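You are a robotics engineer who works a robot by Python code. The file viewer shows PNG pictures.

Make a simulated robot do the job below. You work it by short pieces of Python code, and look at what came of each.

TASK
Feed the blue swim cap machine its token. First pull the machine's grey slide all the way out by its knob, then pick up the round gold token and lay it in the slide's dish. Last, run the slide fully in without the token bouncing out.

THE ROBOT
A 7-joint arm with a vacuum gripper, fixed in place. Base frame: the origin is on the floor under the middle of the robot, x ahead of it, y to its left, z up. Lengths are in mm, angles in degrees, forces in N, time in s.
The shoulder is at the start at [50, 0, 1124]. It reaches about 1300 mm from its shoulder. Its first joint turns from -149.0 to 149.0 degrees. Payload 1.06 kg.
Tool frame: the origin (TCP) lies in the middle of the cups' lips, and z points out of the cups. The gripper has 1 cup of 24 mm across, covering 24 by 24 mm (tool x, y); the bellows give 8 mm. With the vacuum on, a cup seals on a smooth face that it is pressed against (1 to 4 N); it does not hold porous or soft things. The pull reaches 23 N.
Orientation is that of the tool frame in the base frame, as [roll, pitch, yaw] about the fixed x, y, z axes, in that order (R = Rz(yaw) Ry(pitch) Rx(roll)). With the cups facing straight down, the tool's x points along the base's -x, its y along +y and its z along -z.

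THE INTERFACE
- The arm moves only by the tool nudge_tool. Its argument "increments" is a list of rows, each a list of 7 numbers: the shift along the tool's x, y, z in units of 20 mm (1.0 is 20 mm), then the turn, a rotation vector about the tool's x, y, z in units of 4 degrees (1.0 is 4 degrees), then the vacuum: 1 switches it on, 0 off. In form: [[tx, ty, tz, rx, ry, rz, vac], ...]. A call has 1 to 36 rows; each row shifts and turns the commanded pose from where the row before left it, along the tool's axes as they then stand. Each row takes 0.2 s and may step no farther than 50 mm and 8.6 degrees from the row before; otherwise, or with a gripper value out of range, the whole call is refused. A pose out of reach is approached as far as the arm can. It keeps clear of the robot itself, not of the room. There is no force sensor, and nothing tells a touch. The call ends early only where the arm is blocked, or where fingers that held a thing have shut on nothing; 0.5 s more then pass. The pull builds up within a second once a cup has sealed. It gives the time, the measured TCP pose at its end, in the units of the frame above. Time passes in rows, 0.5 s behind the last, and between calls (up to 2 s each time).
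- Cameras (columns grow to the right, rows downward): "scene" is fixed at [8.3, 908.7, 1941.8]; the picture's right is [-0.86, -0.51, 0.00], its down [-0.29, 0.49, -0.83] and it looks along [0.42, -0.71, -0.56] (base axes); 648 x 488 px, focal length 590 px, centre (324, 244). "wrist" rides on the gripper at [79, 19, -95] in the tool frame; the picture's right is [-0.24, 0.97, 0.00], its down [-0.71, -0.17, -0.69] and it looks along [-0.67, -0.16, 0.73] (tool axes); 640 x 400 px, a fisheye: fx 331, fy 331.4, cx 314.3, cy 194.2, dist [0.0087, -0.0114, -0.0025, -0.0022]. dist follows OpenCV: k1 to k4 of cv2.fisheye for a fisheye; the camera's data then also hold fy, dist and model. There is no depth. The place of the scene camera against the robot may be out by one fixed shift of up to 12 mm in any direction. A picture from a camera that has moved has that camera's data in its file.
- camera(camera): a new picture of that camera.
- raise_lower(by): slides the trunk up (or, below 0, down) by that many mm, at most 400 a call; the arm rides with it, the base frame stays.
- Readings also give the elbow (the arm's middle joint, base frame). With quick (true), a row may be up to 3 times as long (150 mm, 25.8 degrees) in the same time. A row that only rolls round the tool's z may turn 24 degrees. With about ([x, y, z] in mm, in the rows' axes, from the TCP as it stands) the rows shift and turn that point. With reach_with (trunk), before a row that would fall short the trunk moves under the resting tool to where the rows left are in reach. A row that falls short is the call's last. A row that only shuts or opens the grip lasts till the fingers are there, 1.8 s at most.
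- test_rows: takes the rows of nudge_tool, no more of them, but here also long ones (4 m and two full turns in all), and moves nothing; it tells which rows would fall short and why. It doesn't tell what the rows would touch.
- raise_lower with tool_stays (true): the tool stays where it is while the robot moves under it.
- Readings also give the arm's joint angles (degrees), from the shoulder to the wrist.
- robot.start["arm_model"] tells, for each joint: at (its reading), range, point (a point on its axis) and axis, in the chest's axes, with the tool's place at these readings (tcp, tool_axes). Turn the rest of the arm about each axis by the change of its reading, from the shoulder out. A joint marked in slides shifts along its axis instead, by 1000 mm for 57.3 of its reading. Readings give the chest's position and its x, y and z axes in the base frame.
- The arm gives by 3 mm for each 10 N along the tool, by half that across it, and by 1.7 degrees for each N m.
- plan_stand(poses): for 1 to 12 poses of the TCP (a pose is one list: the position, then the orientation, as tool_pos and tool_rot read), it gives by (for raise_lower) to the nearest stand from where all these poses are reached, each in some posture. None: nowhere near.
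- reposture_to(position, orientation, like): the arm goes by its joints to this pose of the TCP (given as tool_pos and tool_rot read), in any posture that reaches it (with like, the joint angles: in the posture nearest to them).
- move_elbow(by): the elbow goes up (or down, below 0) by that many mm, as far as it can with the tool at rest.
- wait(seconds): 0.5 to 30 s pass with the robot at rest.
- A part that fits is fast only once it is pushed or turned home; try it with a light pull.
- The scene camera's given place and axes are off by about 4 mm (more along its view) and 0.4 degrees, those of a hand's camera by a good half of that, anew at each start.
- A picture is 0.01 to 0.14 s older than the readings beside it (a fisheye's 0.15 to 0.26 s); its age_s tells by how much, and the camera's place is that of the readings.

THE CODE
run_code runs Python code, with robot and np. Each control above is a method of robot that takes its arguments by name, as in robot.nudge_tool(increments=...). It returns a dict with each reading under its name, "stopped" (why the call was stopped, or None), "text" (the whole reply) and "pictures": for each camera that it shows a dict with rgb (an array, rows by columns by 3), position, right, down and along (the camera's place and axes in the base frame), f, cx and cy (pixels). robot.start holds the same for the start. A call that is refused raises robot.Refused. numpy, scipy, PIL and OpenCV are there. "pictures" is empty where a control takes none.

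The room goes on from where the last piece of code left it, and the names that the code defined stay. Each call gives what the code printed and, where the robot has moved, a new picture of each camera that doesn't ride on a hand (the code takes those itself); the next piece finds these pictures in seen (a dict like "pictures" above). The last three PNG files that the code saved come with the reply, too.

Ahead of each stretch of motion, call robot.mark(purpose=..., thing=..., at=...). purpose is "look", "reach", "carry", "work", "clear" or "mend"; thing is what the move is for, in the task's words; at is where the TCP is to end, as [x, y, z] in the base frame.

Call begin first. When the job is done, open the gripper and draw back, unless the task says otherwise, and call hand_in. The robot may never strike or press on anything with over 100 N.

Request:
begin()

```text
The code runs in /workdir/runs/start0.
t: 0.0
tool_pos: [937.6, 57.2, 1211.7]
tool_rot: [180.0, 0.0, -180.0]
joint angles: [-3.7, 107.6, 14.2, 11.7, 0.0, -107.6, 3.7]
elbow: [839.3, 53.0, 1374.6]
trunk travel left (down, up): [-619.0, 91.0]
chest position: [-0.4, -0.2, 1124.6]
chest axes: [[1.0, 0.0, 0.0], [0.0, 1.0, -0.0001], [0.0, 0.0001, 1.0]]
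at 0 s; pictures: scene
```

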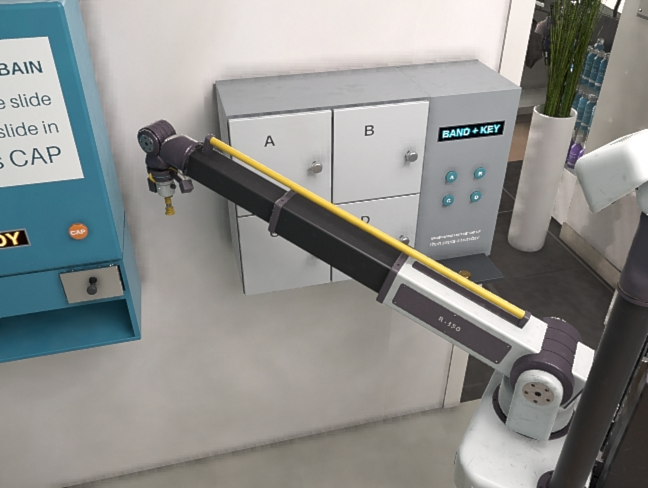

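```python
import json
from PIL import Image
s=robot.start
for k,v in s.items():
    if k!='pictures': print(k, v)
for k,v in s['pictures'].items():
    print(k,{a:b for a,b in v.items() if a!='rgb'})
im=s['pictures']['scene']['rgb']
Image.fromarray(im).resize((1944,1464),Image.LANCZOS).save('s0.png')
w=robot.camera(camera='wrist')
p=w['pictures']['wrist']
print({a:b for a,b in p.items() if a!='rgb'})
Image.fromarray(p['rgb']).resize((1280,800),Image.LANCZOS).save('w0.png')
W0=p; S0=s['pictures']['scene']
```

```text
stopped None
text t: 0.0
tool_pos: [937.6, 57.2, 1211.7]
tool_rot: [180.0, 0.0, -180.0]
joint angles: [-3.7, 107.6, 14.2, 11.7, 0.0, -107.6, 3.7]
elbow: [839.3, 53.0, 1374.6]
trunk travel left (down, up): [-619.0, 91.0]
chest position: [-0.4, -0.2, 1124.6]
chest axes: [[1.0, 0.0, 0.0], [0.0, 1.0, -0.0001], [0.0, 0.0001, 1.0]]
t 0.0
tool_pos [937.6, 57.2, 1211.7]
tool_rot [180.0, 0.0, -180.0]
joint angles [-3.7, 107.6, 14.2, 11.7, 0.0, -107.6, 3.7]
elbow [839.3, 53.0, 1374.6]
trunk travel left (down, up) [-619.0, 91.0]
chest position [-0.4, -0.2, 1124.6]
chest axes [[1.0, 0.0, 0.0], [0.0, 1.0, -0.0001], [0.0, 0.0001, 1.0]]
arm_model {'at': [-3.66, 107.55, 14.21, 11.74, 0.0, -107.55, 3.66], 'range': [[-147.0, 147.0], [38.0, 138.0], [0.0, 18.0], [0.0, 18.0], [-164.0, 164.0], [-115.0, 115.0], [-172.0, 172.0]], 'point': [[50.0, -0.1, -129.9], [49.9, -0.1, 0.1], [628.4, 36.9, 183.4], [842.3, 50.6, 251.3], [842.3, 50.6, 251.3], [937.5, 56.7, 281.4], [937.5, 56.7, 216.4]], 'axis': [[0.0, 0.0001, -1.0], [0.0638, -0.998, -0.0001], [0.9515, 0.0608, 0.3016], [0.9515, 0.0608, 0.3016], [0.9515, 0.0608, 0.3016], [0.0638, -0.998, -0.0001], [0.0001, 0.0001, -1.0]], 'slides': [False, False, True, True, False, False, False], 'tcp': [937.5, 56.7, 88.4], 'tool_axes': [[-1.0, 0.0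, -0.0001], [0.0, 1.0, 0.0001], [0.0001, 0.0001, -1.0]]}
scene {'position': array([   8.3,  908.7, 1941.8]), 'right': array([-0.8603, -0.5097,  0.    ]), 'down': array([-0.2875,  0.4853, -0.8257]), 'along': array([ 0.4209, -0.7104, -0.564 ]), 'f': 589.8, 'cx': 324.0, 'cy': 244.0, 'age_s': 0.121}
wrist {'position': array([ 857.3,   77.4, 1307.7]), 'right': array([2.354e-01, 9.719e-01, 4.000e-04]), 'down': array([ 0.7085, -0.1718,  0.6844]), 'along': array([ 0.6653, -0.1608, -0.729 ]), 'f': 331.0, 'cx': 314.3, 'cy': 194.2, 'fy': 331.4, 'dist': array([ 0.0087, -0.0114, -0.0025, -0.0022]), 'model': 'fisheye', 'age_s': 0.217}
{'position': array([ 857.3,   77.4, 1307.7]), 'right': array([2.354e-01, 9.719e-01, 4.000e-04]), 'down': array([ 0.7085, -0.1718,  0.6844]), 'along': array([ 0.6653, -0.1608, -0.729 ]), 'f': 331.0, 'cx': 314.3, 'cy': 194.2, 'fy': 331.4, 'dist': array([ 0.0087, -0.0114, -0.0025, -0.0022]), 'model': 'fisheye', 'age_s': 0.217}
at 0 s; pictures: s0.png, w0.png
```

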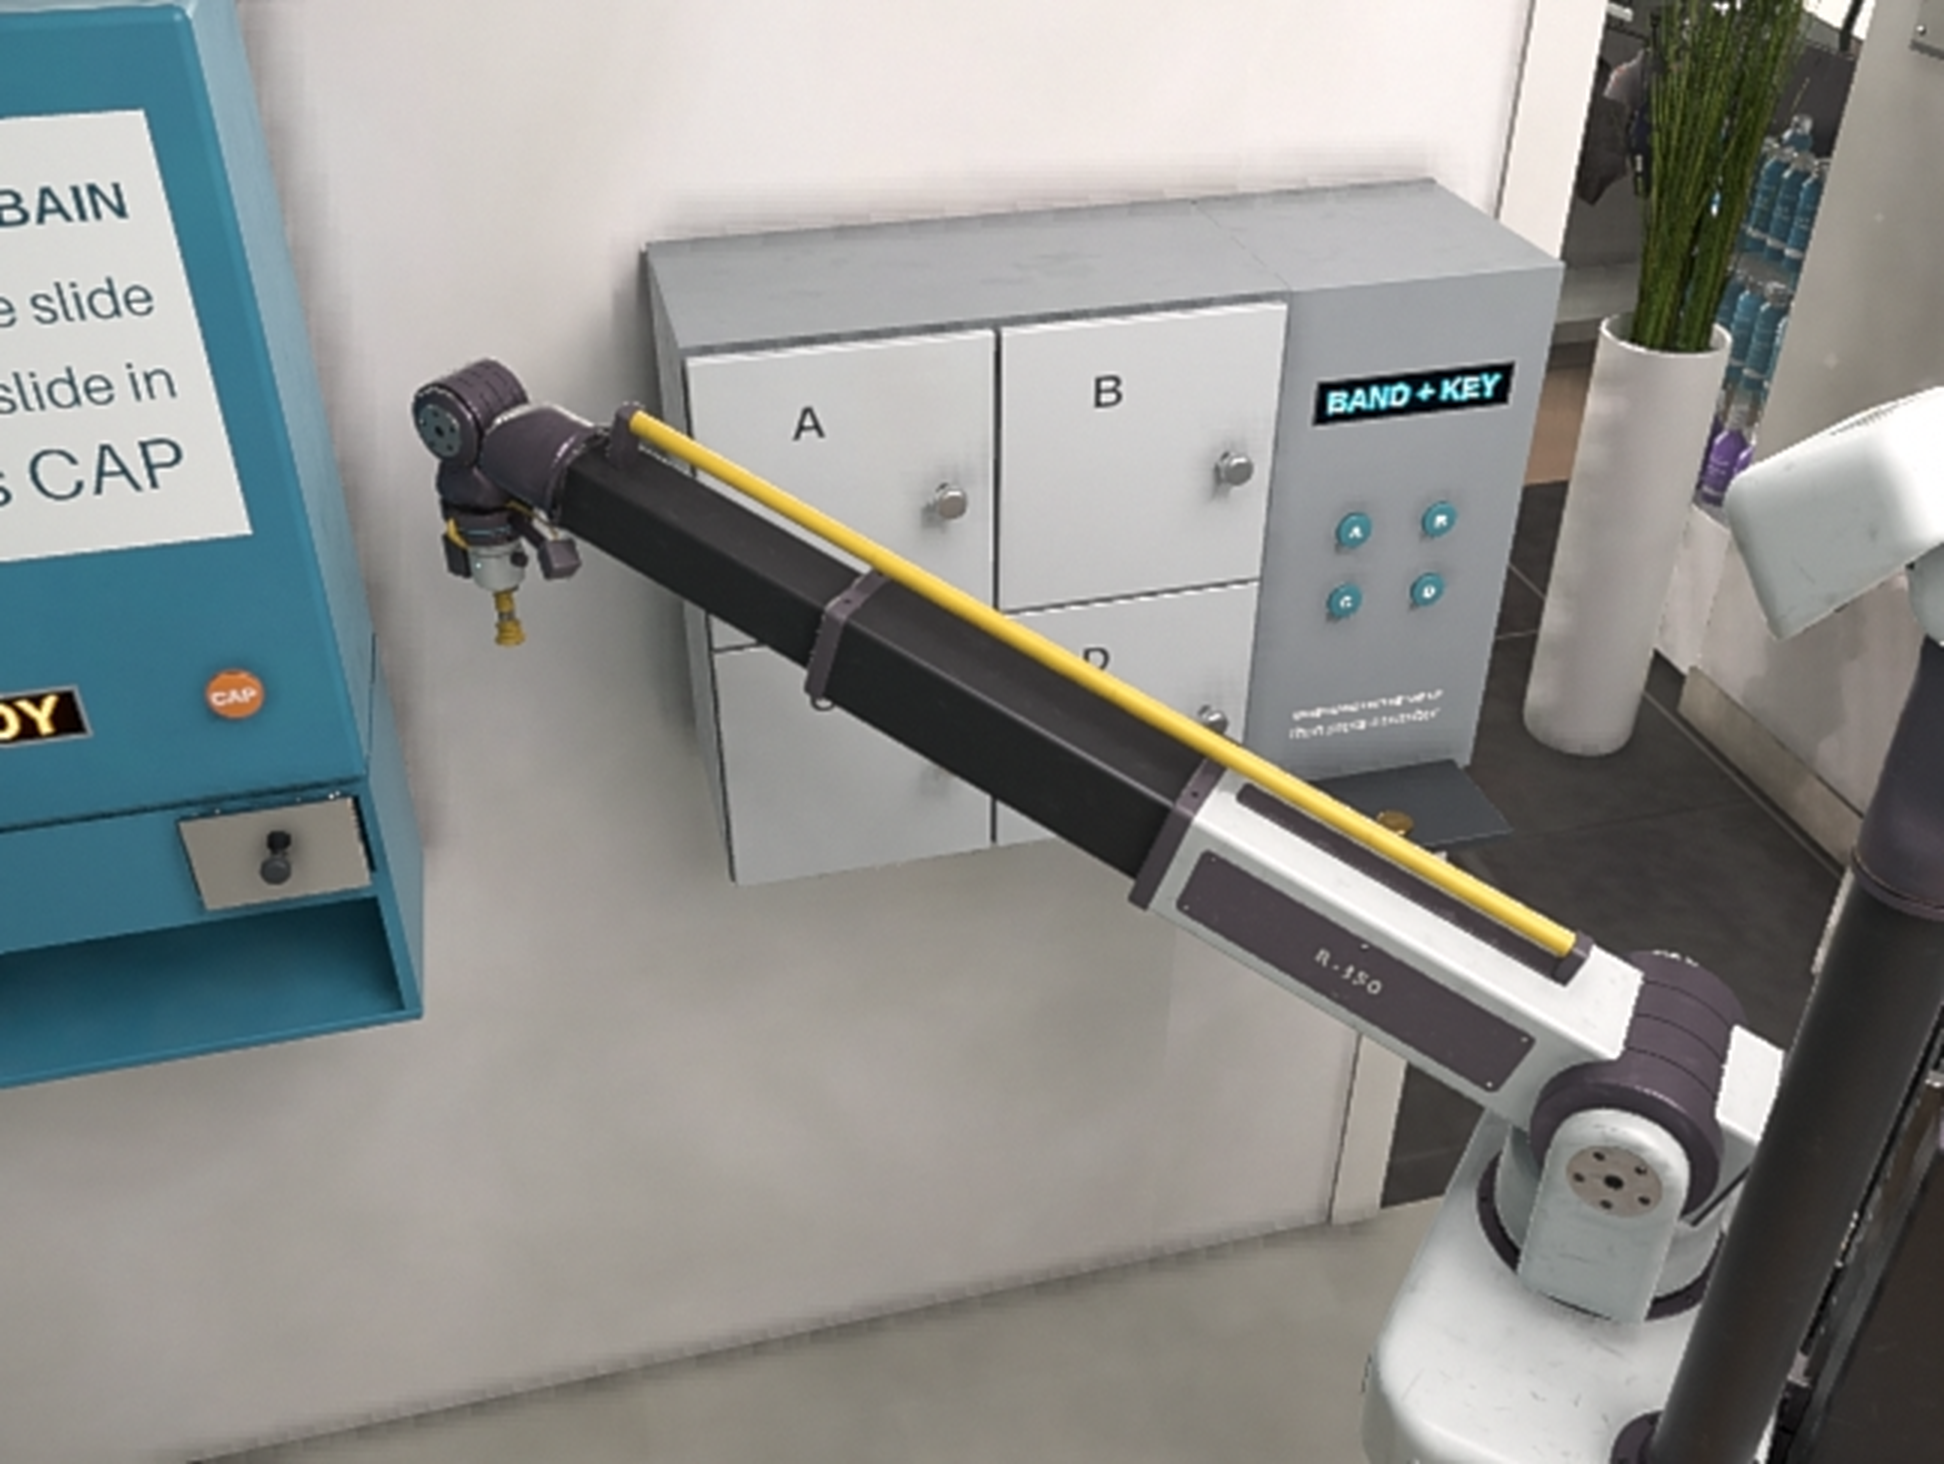

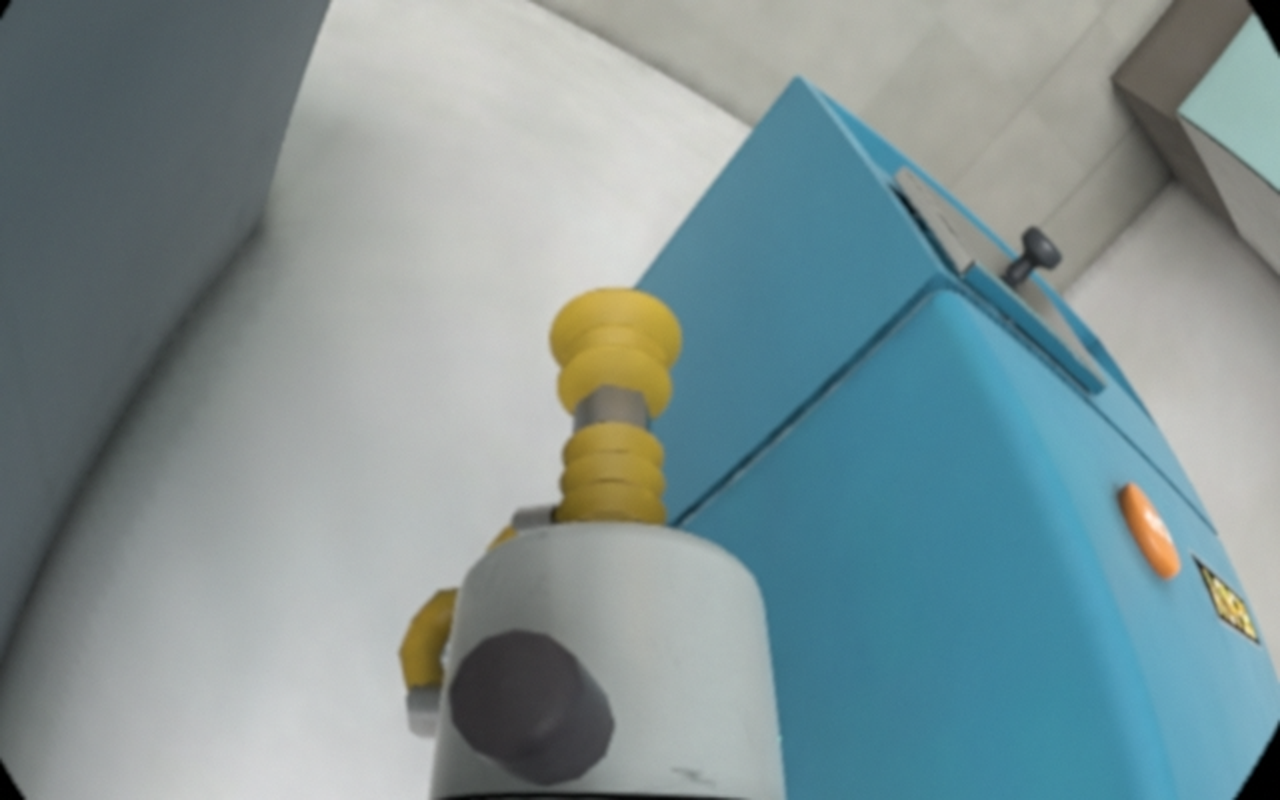

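```python
import cv2
from scipy.spatial.transform import Rotation as Rot
from PIL import ImageDraw
def ray(p,u,v):
    if 'dist' in p:
        K=np.array([[p['f'],0,p['cx']],[0,p['fy'],p['cy']],[0,0,1.]])
        x=(u-p['cx'])/p['f']; y=(v-p['cy'])/p['fy']
        td=np.hypot(x,y); k=p['dist']; t=td
        for i in range(30):
            t=td/(1+k[0]*t**2+k[1]*t**4+k[2]*t**6+k[3]*t**8)
        s=np.sin(t)/max(td,1e-9)
        d=np.array([x*s,y*s,np.cos(t)])
    else:
        d=np.array([(u-p['cx'])/p['f'],(v-p['cy'])/p['f'],1.])
    D=d[0]*np.array(p['right'])+d[1]*np.array(p['down'])+d[2]*np.array(p['along'])
    return np.array(p['position'],float),D/np.linalg.norm(D)
def proj(p,X):
    X=np.array(X,float)-p['position']
    x,y,z=X@p['right'],X@p['down'],X@p['along']
    if 'dist' in p:
        r=np.hypot(x,y); t=np.arctan2(r,z); k=p['dist']
        td=t*(1+k[0]*t**2+k[1]*t**4+k[2]*t**6+k[3]*t**8)
        return np.stack([p['cx']+p['f']*td*x/r,p['cy']+p['fy']*td*y/r],-1)
    return np.stack([p['cx']+p['f']*x/z,p['cy']+p['f']*y/z],-1)
def tri(*rs):
    A=np.zeros((3,3));b=np.zeros(3)
    for o,d in rs:
        M=np.eye(3)-np.outer(d,d);A+=M;b+=M@o
    X=np.linalg.solve(A,b)
    return X,[round(float(np.linalg.norm(np.cross(X-o,d))),1) for o,d in rs]
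def hit(r,P0,n):
    o,d=r; return o+d*((np.array(P0)-o)@n)/(d@n)
def crop(p,x0,y0,x1,y1,sc,name,step=10,pts=None,gain=1.0):
    rgb=p['rgb'] if isinstance(p,dict) else p
    c=np.clip(rgb[y0:y1,x0:x1].astype(float)*gain,0,255).astype(np.uint8)
    im=Image.fromarray(c).resize(((x1-x0)*sc,(y1-y0)*sc),Image.BICUBIC)
    d=ImageDraw.Draw(im)
    for x in range((x0+step-1)//step*step,x1,step):
        X=(x-x0+.5)*sc; d.line([X,0,X,8],fill=(255,0,0)); d.text((X+2,8),str(x),fill=(255,0,0))
        for y in range((y0+step-1)//step*step,y1,step):
            Y=(y-y0+.5)*sc; d.point([X,Y],fill=(255,0,0)); d.ellipse([X-1,Y-1,X+1,Y+1],fill=(255,0,0))
    for y in range((y0+step-1)//step*step,y1,step):
        Y=(y-y0+.5)*sc; d.line([0,Y,8,Y],fill=(255,0,0)); d.text((10,Y-5),str(y),fill=(255,0,0))
    if pts is not None:
        for (u,v) in pts:
            X=(u-x0+.5)*sc;Y=(v-y0+.5)*sc; d.ellipse([X-1.5,Y-1.5,X+1.5,Y+1.5],fill=(0,255,0))
    im.save(name)
crop(S0,30,210,160,360,8,'a.png')
crop(W0,380,20,640,330,4,'b.png',20)
crop(S0,420,240,520,300,10,'c.png')
```

```text
at 0 s; pictures: a.png, b.png, c.png
```

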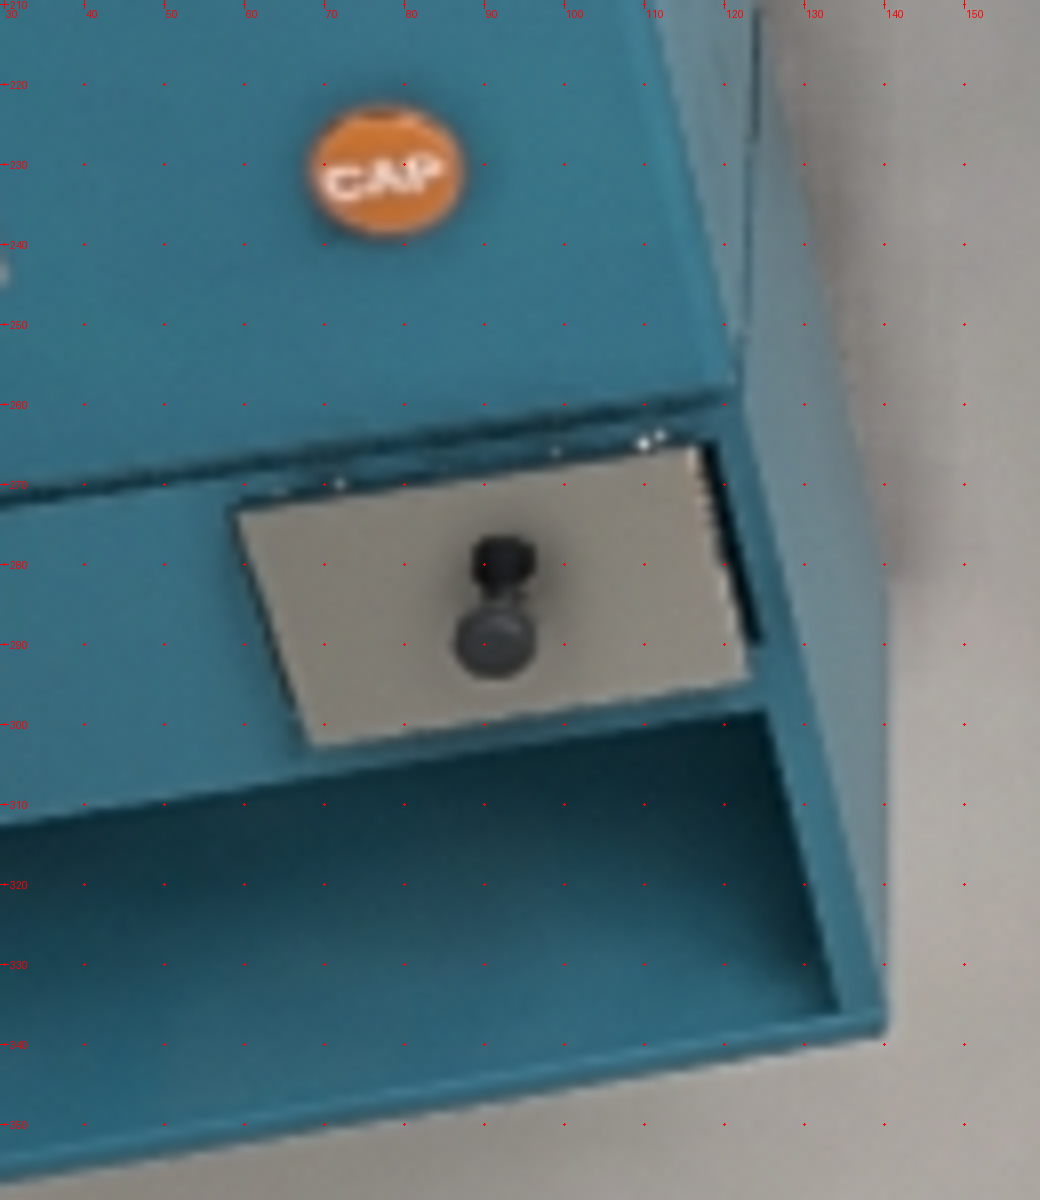

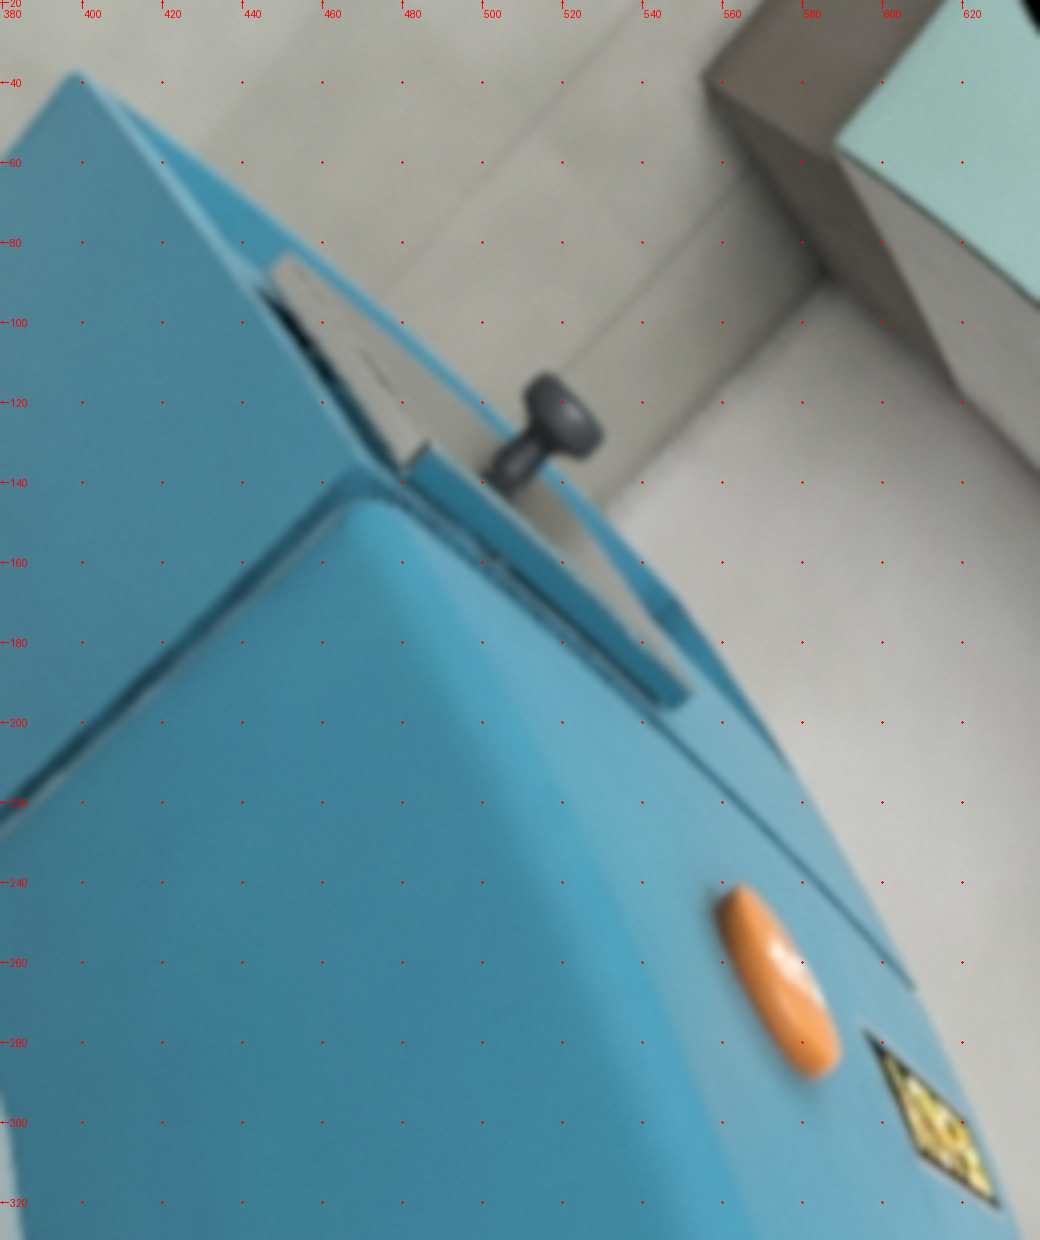

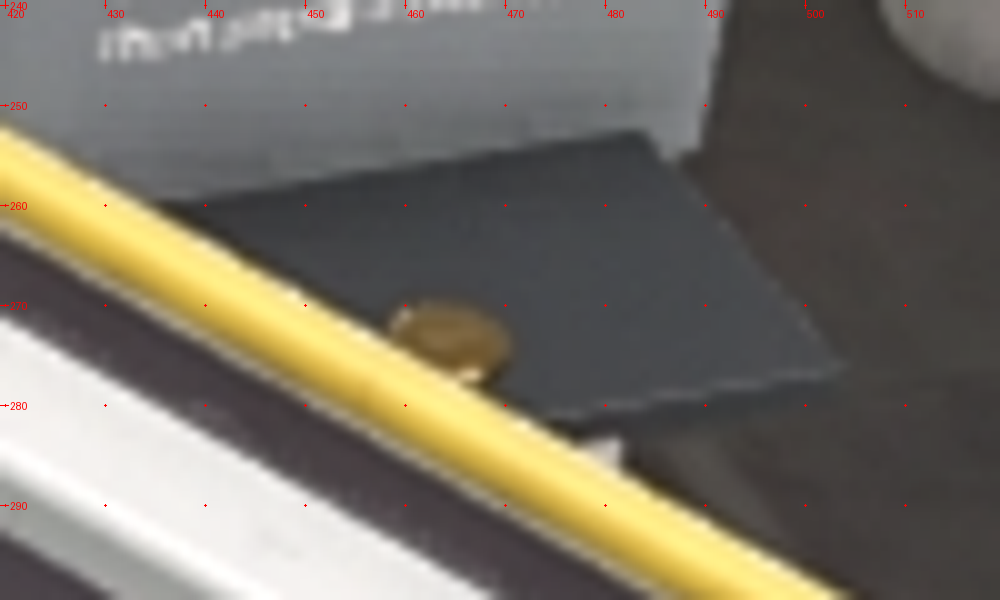

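```python
np.set_printoptions(precision=2,suppress=True,linewidth=150)
pairs={'botcorner':((140,338.5),(398.5,37)),'knob':((91.3,290),(522.5,122)),'btn':((77.8,231),(576,264)),'plateBR':((123.3,294.3),(452,83)),'plateTR':((116.8,265.2),(487,130)),'plateTL':((59,273.6),(552.5,192)),'seam':((122,259),(469,136)),'knobbase':((92.3,279),(504,140))}
for k,(a,b) in pairs.items():
    print(k,*tri(ray(S0,*a),ray(W0,*b)))
print('tcp in scene',proj(S0,[937.6,57.2,1211.7]),'wrist',proj(W0,[937.6,57.2,1211.7]))
Z=np.array([0,0,1.])
def hdir(p,a,b):
    A=hit(ray(p,*a),[0,0,0],Z);B=hit(ray(p,*b),[0,0,0],Z); d=B-A; return np.degrees(np.arctan2(d[1],d[0])),A,B
print(hdir(S0,(140,338.5),(30,357)))
print(hdir(S0,(120,259.2),(30,271.8)))
print(hdir(S0,(1330/3,1222/3),(195/3,1460/3)))
print(hdir(S0,(1562/3,262/3),(683/3,348/3)))
print(hdir(S0,(1434/3,180/3),(645/3,243/3)))
crop(S0,130,110,210,230,9,'a.png',pts=[proj(S0,[937.6,57.2,1211.7+z]) for z in (0,50,100,128,193)])
```

```text
botcorner [1011.95  165.19  850.47] [4.1, 4.1]
knob [1042.55  246.05 1057.56] [2.7, 2.7]
btn [1064.09  225.97 1207.65] [1.1, 1.1]
plateBR [1013.    183.69 1013.53] [2.7, 2.7]
plateTR [1012.71  182.61 1102.01] [2.6, 2.6]
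plateTL [1106.13  274.88 1100.22] [2.7, 2.7]
seam [1011.83  164.27 1108.62] [3.4, 3.4]
knobbase [1058.57  223.18 1066.29] [6.0, 6.0]
tcp in scene [170.89 211.51] wrist [312.29 180.24]
(np.float64(45.088442423764846), array([1802.09, -412.14,   -0.  ]), array([2144.92,  -68.25,    0.  ]))
(np.float64(45.04428622525169), array([2367.38, -821.82,    0.  ]), array([2701.37, -487.31,    0.  ]))
(np.float64(44.861579972990235), array([ 417.94, -754.99,    0.  ]), array([1470.24,  292.24,    0.  ]))
(np.float64(45.39536555151923), array([ 1193.66, -4777.27,     0.  ]), array([ 3156.16, -2787.49,     0.  ]))
(np.float64(44.50503817765154), array([ 1820.54, -5396.22,     0.  ]), array([ 3820.97, -3430.05,     0.  ]))
at 0 s; pictures: a.png
```

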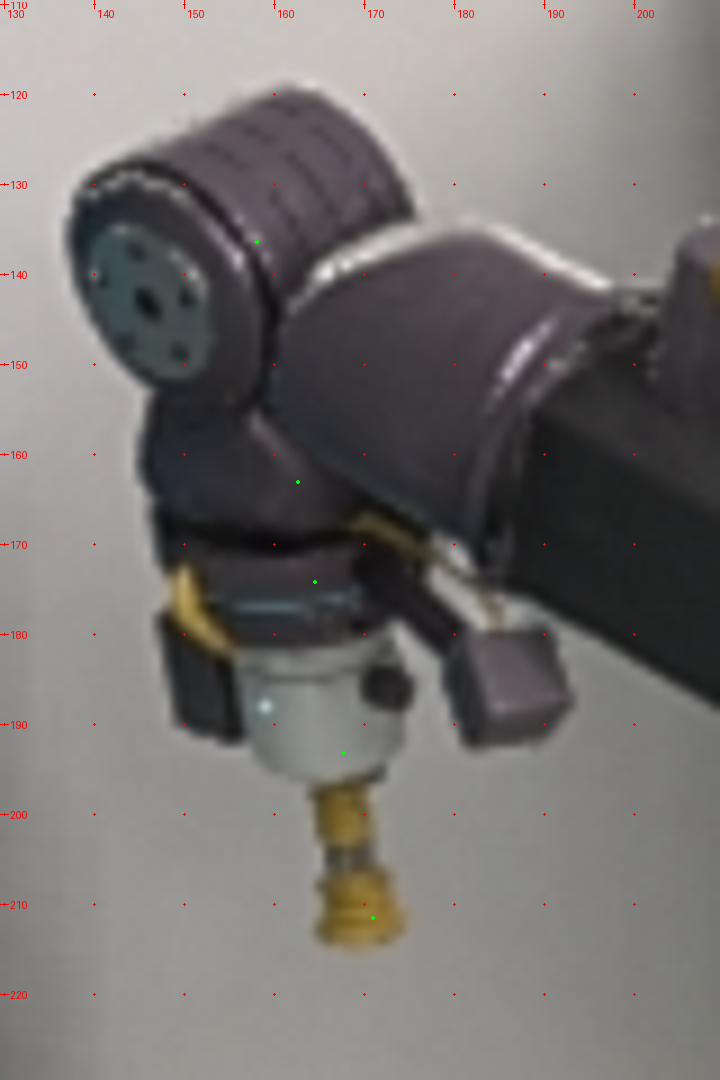

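```python
n=np.array([-1,1,0])/2**.5; a=np.array([1,1,0])/2**.5
def wz(X): return np.array([X@a,X@n,X[2]])
def fw(A,N,z): return A*a+N*n+z*Z
tb=hit(ray(S0,1434/3-.3,180/3-.3),-829*n,n); print('locker top back',wz(tb))
tf=hit(ray(S0,1562/3-.3,262/3-.3),tb,Z); print('top front',wz(tf))
print('top front left',wz(hit(ray(S0,683/3-.3,348/3-.3),tb,Z)))
lb=hit(ray(S0,483.5,252.5),tf,n); print('ledge back',wz(lb))
print('ledge front',wz(hit(ray(S0,504,276),lb,Z)))
tk=hit(ray(S0,464.3,273.3),lb+3*Z,Z); print('token',tk,wz(tk))
print('knob',wz(np.array([1042.5,246,1057.6])),'tcp',wz(np.array([937.6,57.2,1211.7])))
def RT(r): return Rot.from_euler('xyz',r['tool_rot'],degrees=True).as_matrix(),np.array(r['tool_pos'],float)
R0,P0=RT(robot.start)
print('cam in tool',R0.T@(W0['position']-P0),R0.T@W0['right'],R0.T@W0['down'],R0.T@W0['along'])
th=np.linspace(0,2*np.pi,48,endpoint=False)
circ=np.stack([np.cos(th),np.sin(th),0*th],1)
crop(W0,255,130,365,280,8,'a.png',pts=proj(W0,P0+(12*circ)@R0.T))
crop(W0,480,95,550,165,14,'b.png',gain=1.5)
```

```text
locker top back [-161.76 -829.   1446.85]
top front [-163.14 -603.88 1446.85]
top front left [ 550.02 -598.75 1446.85]
ledge back [-146.65 -603.88  956.41]
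ledge front [-149.17 -487.66  956.41]
token [ 336.25 -402.53  959.41] [ -46.87 -522.39  959.41]
knob [ 911.11 -563.21 1057.6 ] tcp [ 703.43 -622.54 1211.7 ]
cam in tool [ 80.3  20.2 -96. ] [-0.24  0.97 -0.  ] [-0.71 -0.17 -0.68] [-0.67 -0.16  0.73]
at 0 s; pictures: a.png, b.png
```

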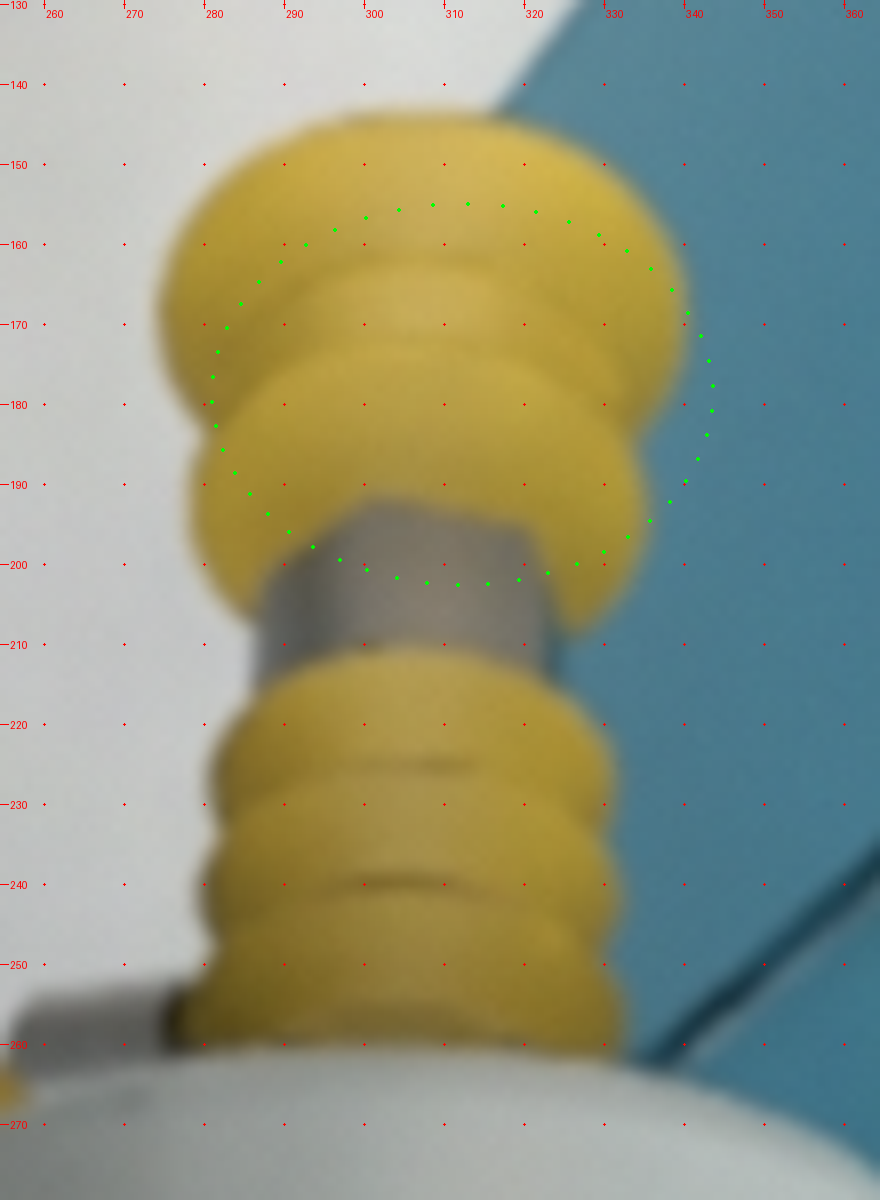

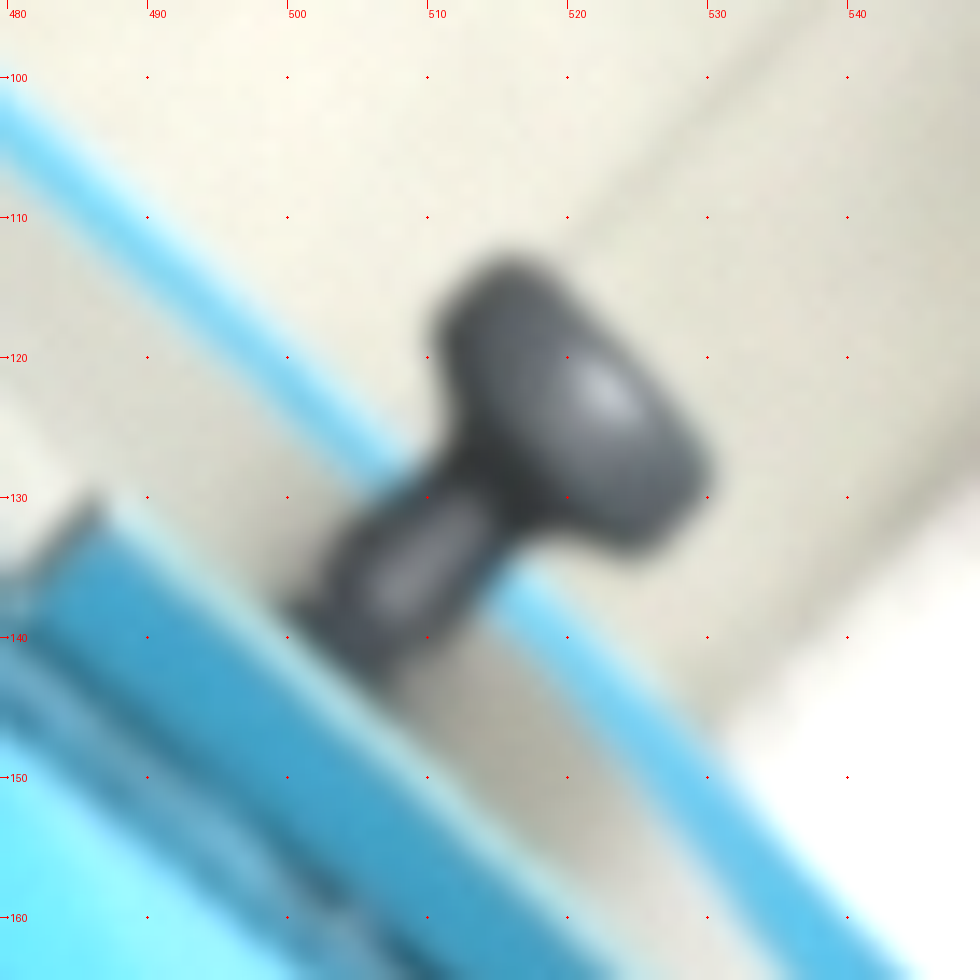

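```python
print(w['text'])
from scipy.optimize import least_squares
from scipy.ndimage import map_coordinates, gaussian_filter
def edgepts(F,c,angs,r0,r1,sign=-1,ell=1.0):
    out=[]
    for t in angs:
        rr=np.arange(r0,r1,0.1); d=np.array([np.cos(t),ell*np.sin(t)])
        pts=c+rr[:,None]*d
        v=map_coordinates(F,[pts[:,1],pts[:,0]],order=3)
        g=sign*np.gradient(gaussian_filter(v,6))
        out.append(pts[np.argmax(g)])
    return np.array(out)
I=W0['rgb'].astype(float); F=(I[...,0]+I[...,1])/2-I[...,2]
E=edgepts(F,np.array([307.,168]),np.radians(np.linspace(160,380,45)),26,40,ell=.76)
camT=dict(W0); camT.update(position=R0.T@(W0['position']-P0),right=R0.T@W0['right'],down=R0.T@W0['down'],along=R0.T@W0['along'])
def res(x,r=12):
    return [np.linalg.norm(hit(ray(camT,*e),x,Z)-x)-r for e in E]
for r in (12,12.3,12.6):
    f=least_squares(res,[0,0,0],args=(r,)); print(r,f.x,np.std(f.fun),camT['position']-f.x)
f=least_squares(res,[0,0,0])
crop(W0,255,130,365,280,8,'a.png',pts=np.vstack([E,proj(camT,f.x+12*circ)]))
crop(W0,180,130,420,400,4,'b.png',pts=proj(camT,f.x-np.arange(0,70,5)[:,None]*Z))
```

```text
taken
12 [ 6.57 -0.2  -1.92] 0.0514509338150737 [ 73.73  20.4  -94.08]
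12.3 [ 4.72 -0.71  0.43] 0.05273720711840602 [ 75.58  20.91 -96.43]
12.6 [ 2.88 -1.22  2.78] 0.05402348059059314 [ 77.42  21.42 -98.78]
at 0 s; pictures: a.png, b.png
```

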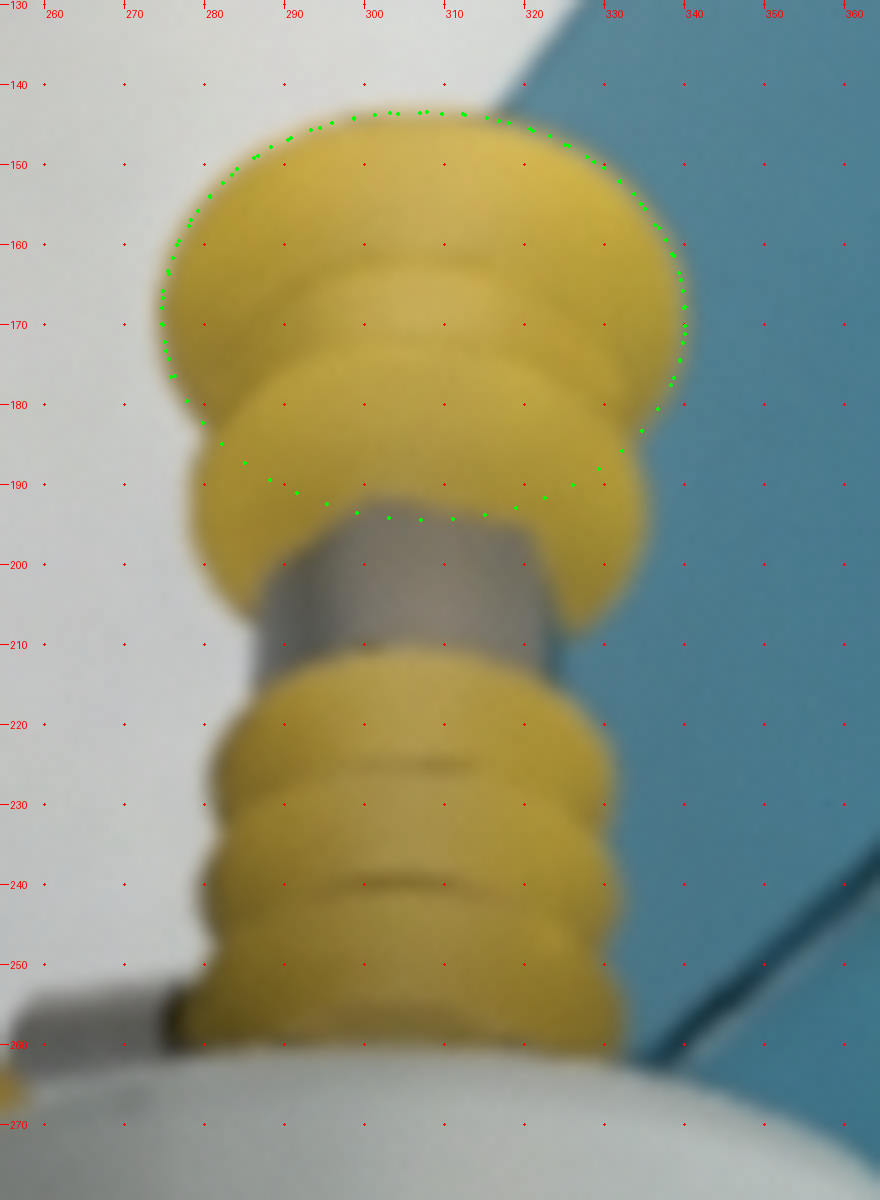

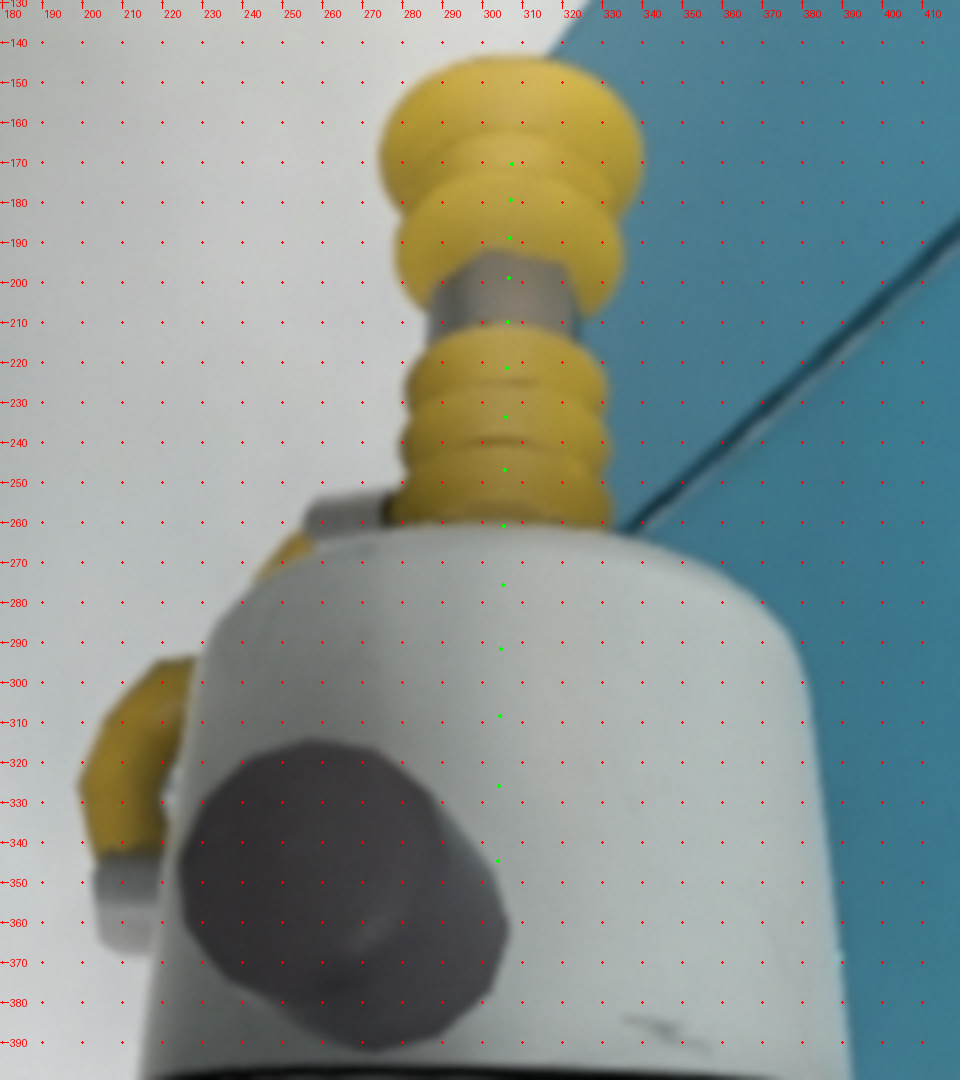

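```python
from scipy.spatial.transform import Slerp
AM=robot.start['arm_model']
def fk(q,chest=np.array([0,0,1124.])):
    R=np.eye(3);t=np.zeros(3)
    for i in range(7):
        d=q[i]-AM['at'][i]; ax=np.array(AM['axis'][i]);ax/=np.linalg.norm(ax); p=np.array(AM['point'][i])
        if AM['slides'][i]: Ri=np.eye(3);ti=ax*d*1000/57.3
        else: Ri=Rot.from_rotvec(ax*np.radians(d)).as_matrix(); ti=p-Ri@p
        t=R@ti+t;R=R@Ri
    return R@np.array(AM['tool_axes']).T,R@np.array(AM['tcp'])+t+chest
def ik(R,P,q0):
    def f(q):
        r,p=fk(q); return np.r_[p-P,200*Rot.from_matrix(R.T@r).as_rotvec(),0.01*(q-q0)]
    return least_squares(f,q0).x
def bez(C,s):
    C=[np.array(c,float) for c in C]
    while len(C)>1: C=[(1-s)*C[i]+s*C[i+1] for i in range(len(C)-1)]
    return C[0]
def prof(N,ramp=0.25):
    u=(np.arange(N)+.5)/N; v=np.minimum(1,np.minimum(u,1-u)/ramp); v=np.sin(v*np.pi/2)
    return np.cumsum(v)/v.sum()
def path(Ra,C,Rb,N,r0=0,r1=1,ramp=.25):
    ss=np.linspace(0,1,400); pts=np.array([bez(C,s) for s in ss]); L=np.r_[0,np.cumsum(np.linalg.norm(np.diff(pts,axis=0),axis=1))]+ss*1e-9
    sl=Slerp([0,1],Rot.from_matrix([Ra,Rb])); out=[]
    for u in prof(N,ramp):
        s=np.interp(u*L[-1],L,ss); out.append((sl(np.clip((u-r0)/(r1-r0),0,1)).as_matrix(),bez(C,s)))
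    return out
def rows(poses,vac,start=None):
    R,P=start or CMD; out=[]
    for i,(R2,P2) in enumerate(poses):
        v=vac[i] if hasattr(vac,'__len__') else vac
        out.append([*map(float,R.T@(P2-P)/20),*map(float,np.degrees(Rot.from_matrix(R.T@R2).as_rotvec())/4),v]); R,P=R2,P2
    return out
CMD=(R0,P0); LAST=robot.start
def go(poses,vac,**kw):
    global CMD,LAST
    r=robot.nudge_tool(increments=rows(poses,vac),**kw); CMD=poses[-1]; LAST=r
    R,P=RT(r); print(r['text']); print('stopped',r['stopped'],'wall',wz(P),'err',wz(P-CMD[1]),np.degrees(Rot.from_matrix(R@CMD[0].T).as_rotvec()))
    return r
def check(poses,vac=0):
    q=np.array(LAST['joint angles'],float); rw=np.array(rows(poses,vac))
    for (R,P),x in zip(poses,rw):
        q=ik(R,P,q); print(wz(P).round(),'wrist',wz(P-193*R[:,2]).round(),'cam',wz(P+R@[79,19,-95]).round(),q.round(),round(20*np.linalg.norm(x[:3]),1),round(4*np.linalg.norm(x[3:6]),1))
    print(robot.test_rows(increments=rw.tolist())['text'])
def Rtool(z,camdir):
    z=np.array(z,float); c=np.array(camdir,float); c=c-z*(c@z); c/=np.linalg.norm(c)
    M=np.stack([c,np.cross(z,c),z],1); return M@Rot.from_euler('z',-15,degrees=True).as_matrix()
CAMOFF=np.array([-4.3,0.8,-1.0])
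def fixcam(p,r):
    R,P=RT(r); q=dict(p); q['position']=p['position']+R@CAMOFF; q['R']=R;q['P']=P;q['raw']=p; return q
def wpic(): return fixcam(robot.camera(camera='wrist')['pictures']['wrist'],LAST)
W0c=fixcam(W0,robot.start)
for k,(u,v) in pairs.items():
    X,e=tri(ray(S0,*u),ray(W0c,*v)); print(k,wz(X),e)
RK=Rtool(-n,-a)
pl=path(R0,[P0,fw(730,-520,1170),fw(860,-470,1075),fw(911,-490,1060)],RK,18)
check(pl)
```

```text
botcorner [ 834.53 -601.    849.53] [2.0, 2.0]
knob [ 912.71 -564.98 1058.05] [0.8, 0.8]
btn [ 912.76 -594.02 1208.47] [0.4, 0.4]
plateBR [ 848.05 -588.32 1013.59] [0.7, 0.7]
plateTR [ 846.71 -588.64 1102.61] [0.6, 0.6]
plateTL [ 977.58 -589.36 1100.99] [1.0, 1.0]
seam [ 833.12 -600.92 1109.27] [1.5, 1.5]
knobbase [ 907.78 -592.38 1066.91] [4.1, 4.1]
[ 704. -619. 1210.] wrist [ 706. -616. 1403.] cam [ 662. -549. 1305.] [  -4.  107.   14.   12.   -1. -107.    3.] 3.6 1.2
[ 707. -610. 1206.] wrist [ 714. -598. 1399.] cam [ 666. -536. 1298.] [  -5.  107.   14.   11.   -4. -106.    2.] 10.5 3.5
[ 713. -597. 1200.] wrist [ 727. -570. 1390.] cam [ 672. -518. 1288.] [  -7.  107.   14.   11.   -9. -105.    0.] 16.0 5.4
[ 721. -581. 1191.] wrist [ 743. -536. 1377.] cam [ 680. -497. 1273.] [ -10.  106.   13.   11.  -15. -103.   -2.] 19.7 6.7
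[ 731. -566. 1180.] wrist [ 761. -502. 1360.] cam [ 690. -477. 1257.] [ -12.  105.   13.   11.  -22. -101.   -4.] 20.9 7.1
[ 743. -552. 1170.] wrist [ 778. -470. 1341.] cam [ 701. -458. 1240.] [-15. 104.  13.  10. -28. -99.  -5.] 20.9 7.1
[ 756. -540. 1159.] wrist [ 795. -439. 1319.] cam [ 712. -441. 1222.] [-17. 103.  13.  10. -34. -97.  -7.] 20.9 7.1
[ 770. -529. 1148.] wrist [ 811. -411. 1295.] cam [ 723. -427. 1204.] [-19. 101.  13.  10. -40. -94.  -8.] 20.9 7.1
[ 784. -519. 1136.] wrist [ 826. -385. 1269.] cam [ 735. -415. 1185.] [-21. 100.  13.  10. -46. -92.  -9.] 20.9 7.1
[ 799. -510. 1125.] wrist [ 841. -362. 1242.] cam [ 747. -404. 1167.] [-23.  98.  13.  10. -52. -90.  -9.] 20.9 7.1
[ 815. -502. 1114.] wrist [ 854. -342. 1214.] cam [ 759. -396. 1148.] [-24.  96.  13.  10. -58. -87. -10.] 20.9 7.1
[ 832. -496. 1102.] wrist [ 867. -325. 1185.] cam [ 772. -389. 1130.] [-26.  94.  13.  10. -64. -85. -10.] 20.9 7.1
[ 849. -490. 1091.] wrist [ 878. -311. 1155.] cam [ 784. -385. 1113.] [-27.  92.  13.  10. -70. -82. -11.] 20.9 7.1
[ 866. -487. 1081.] wrist [ 889. -301. 1126.] cam [ 797. -384. 1096.] [-28.  90.  13.  11. -76. -80. -11.] 20.9 7.1
[ 884. -486. 1072.] wrist [ 898. -295. 1099.] cam [ 810. -385. 1081.] [-28.  88.  13.  11. -82. -77. -11.] 19.7 6.7
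[ 898. -487. 1065.] wrist [ 905. -294. 1077.] cam [ 820. -389. 1070.] [-28.  87.  14.  11. -87. -75. -11.] 16.0 5.4
[ 908. -489. 1061.] wrist [ 910. -296. 1064.] cam [ 827. -393. 1064.] [-28.  86.  14.  11. -90. -74. -11.] 10.5 3.5
[ 911. -490. 1060.] wrist [ 911. -297. 1060.] cam [ 830. -395. 1062.] [-28.  86.  14.  11. -91. -73. -11.] 3.6 1.2
every row is in reach
at 0 s; pictures: scene
```

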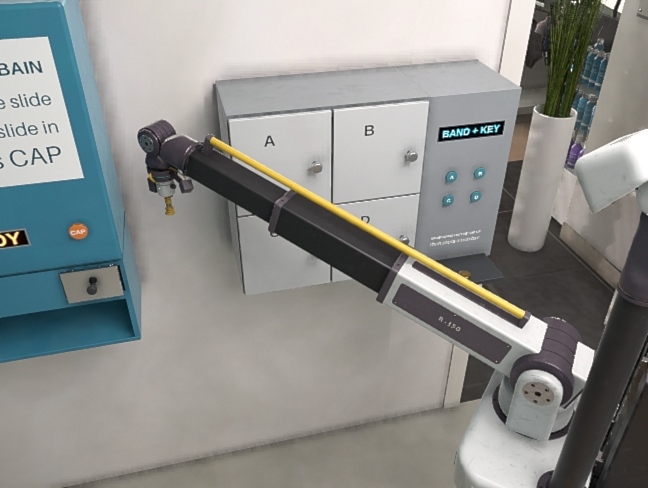

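```python
pl=path(R0,[P0,fw(730,-510,1170),fw(900,-455,1060),fw(912.5,-520,1058)],RK,17,r1=.97)
rw=np.array(rows(pl,0)); print(4*np.linalg.norm(rw[:,3:6],axis=1).max())
robot.mark(purpose='reach',thing="the grey slide's knob",at=pl[-1][1].tolist())
r=go(pl,0)
W1=wpic()
print(W1['R'].T@(W1['raw']['position']-W1['P']))
crop(W1,0,0,640,400,2,'a.png',40,pts=proj(W1,[fw(912.7,-565,1058)]))
```

```text
7.7265707358009195
t: 3.8
tool_pos: [1014.0, 277.8, 1057.1]
tool_rot: [-90.2, -15.0, -135.1]
joint angles: [-26.6, 85.9, 14.0, 11.7, -91.2, -71.7, -10.8]
elbow: [788.1, 371.5, 1068.6]
joints allow a turn about the tool's z of: [180.0, -160.0]
trunk travel left (down, up): [-619.0, 91.0]
chest position: [-0.4, -0.2, 1124.6]
chest axes: [[1.0, 0.0, -0.0001], [0.0, 1.0, -0.0001], [0.0001, 0.0001, 1.0]]
stopped None wall [ 913.44 -520.57 1057.1 ] err [ 0.94 -0.57 -0.9 ] [ 0.14  0.14 -0.15]
[ 79.92  19.88 -95.18]
at 4 s; pictures: scene, a.png
```

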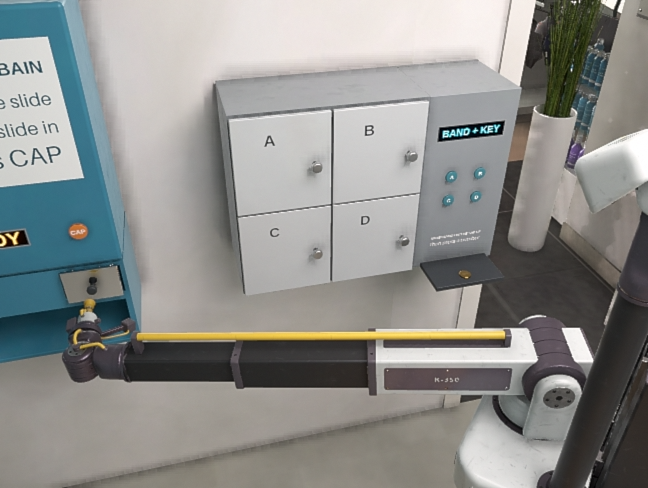

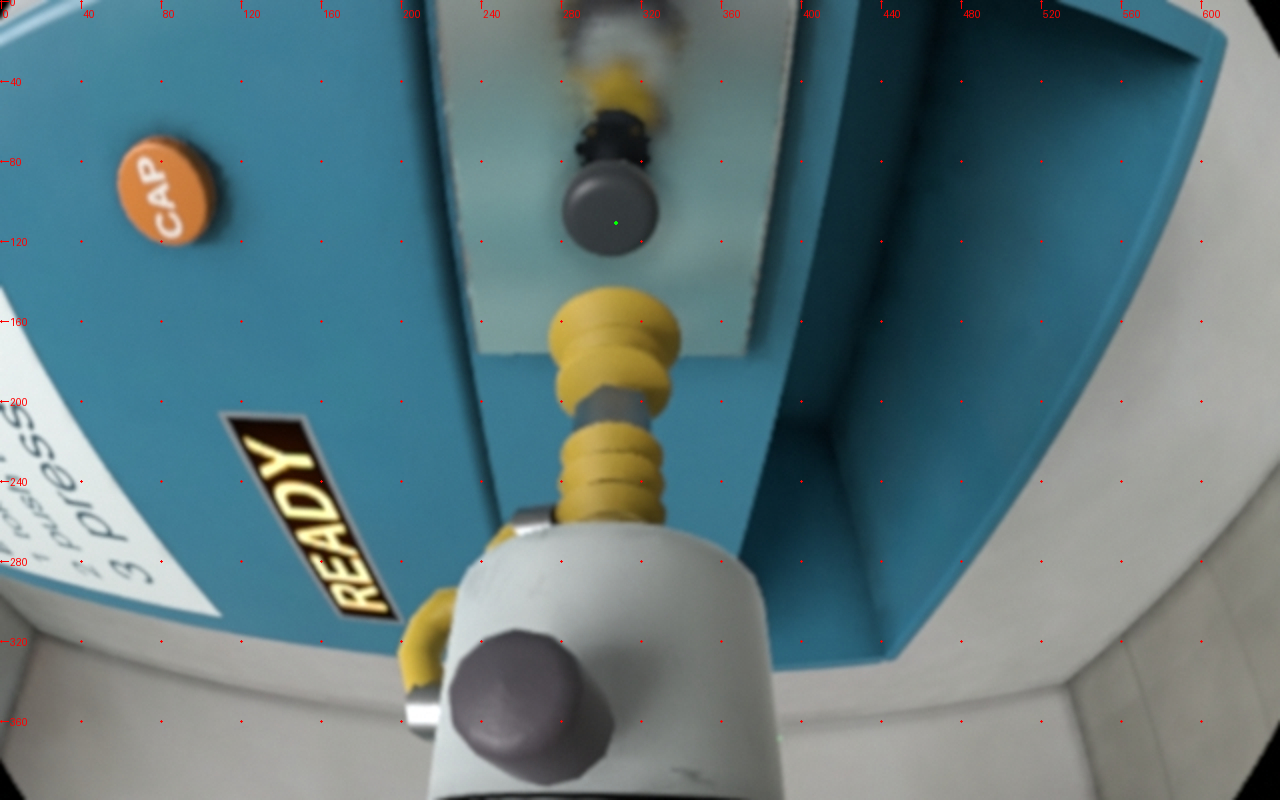

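```python
S1=seen['scene']
crop(W1,260,20,350,150,9,'a.png',gain=1.6)
crop(S1,40,250,150,390,8,'b.png',pts=proj(S1,[W1['P']]))
crop(S1,400,235,520,305,10,'c.png',gain=1.5)
```

```text
at 4 s; pictures: a.png, b.png, c.png
```

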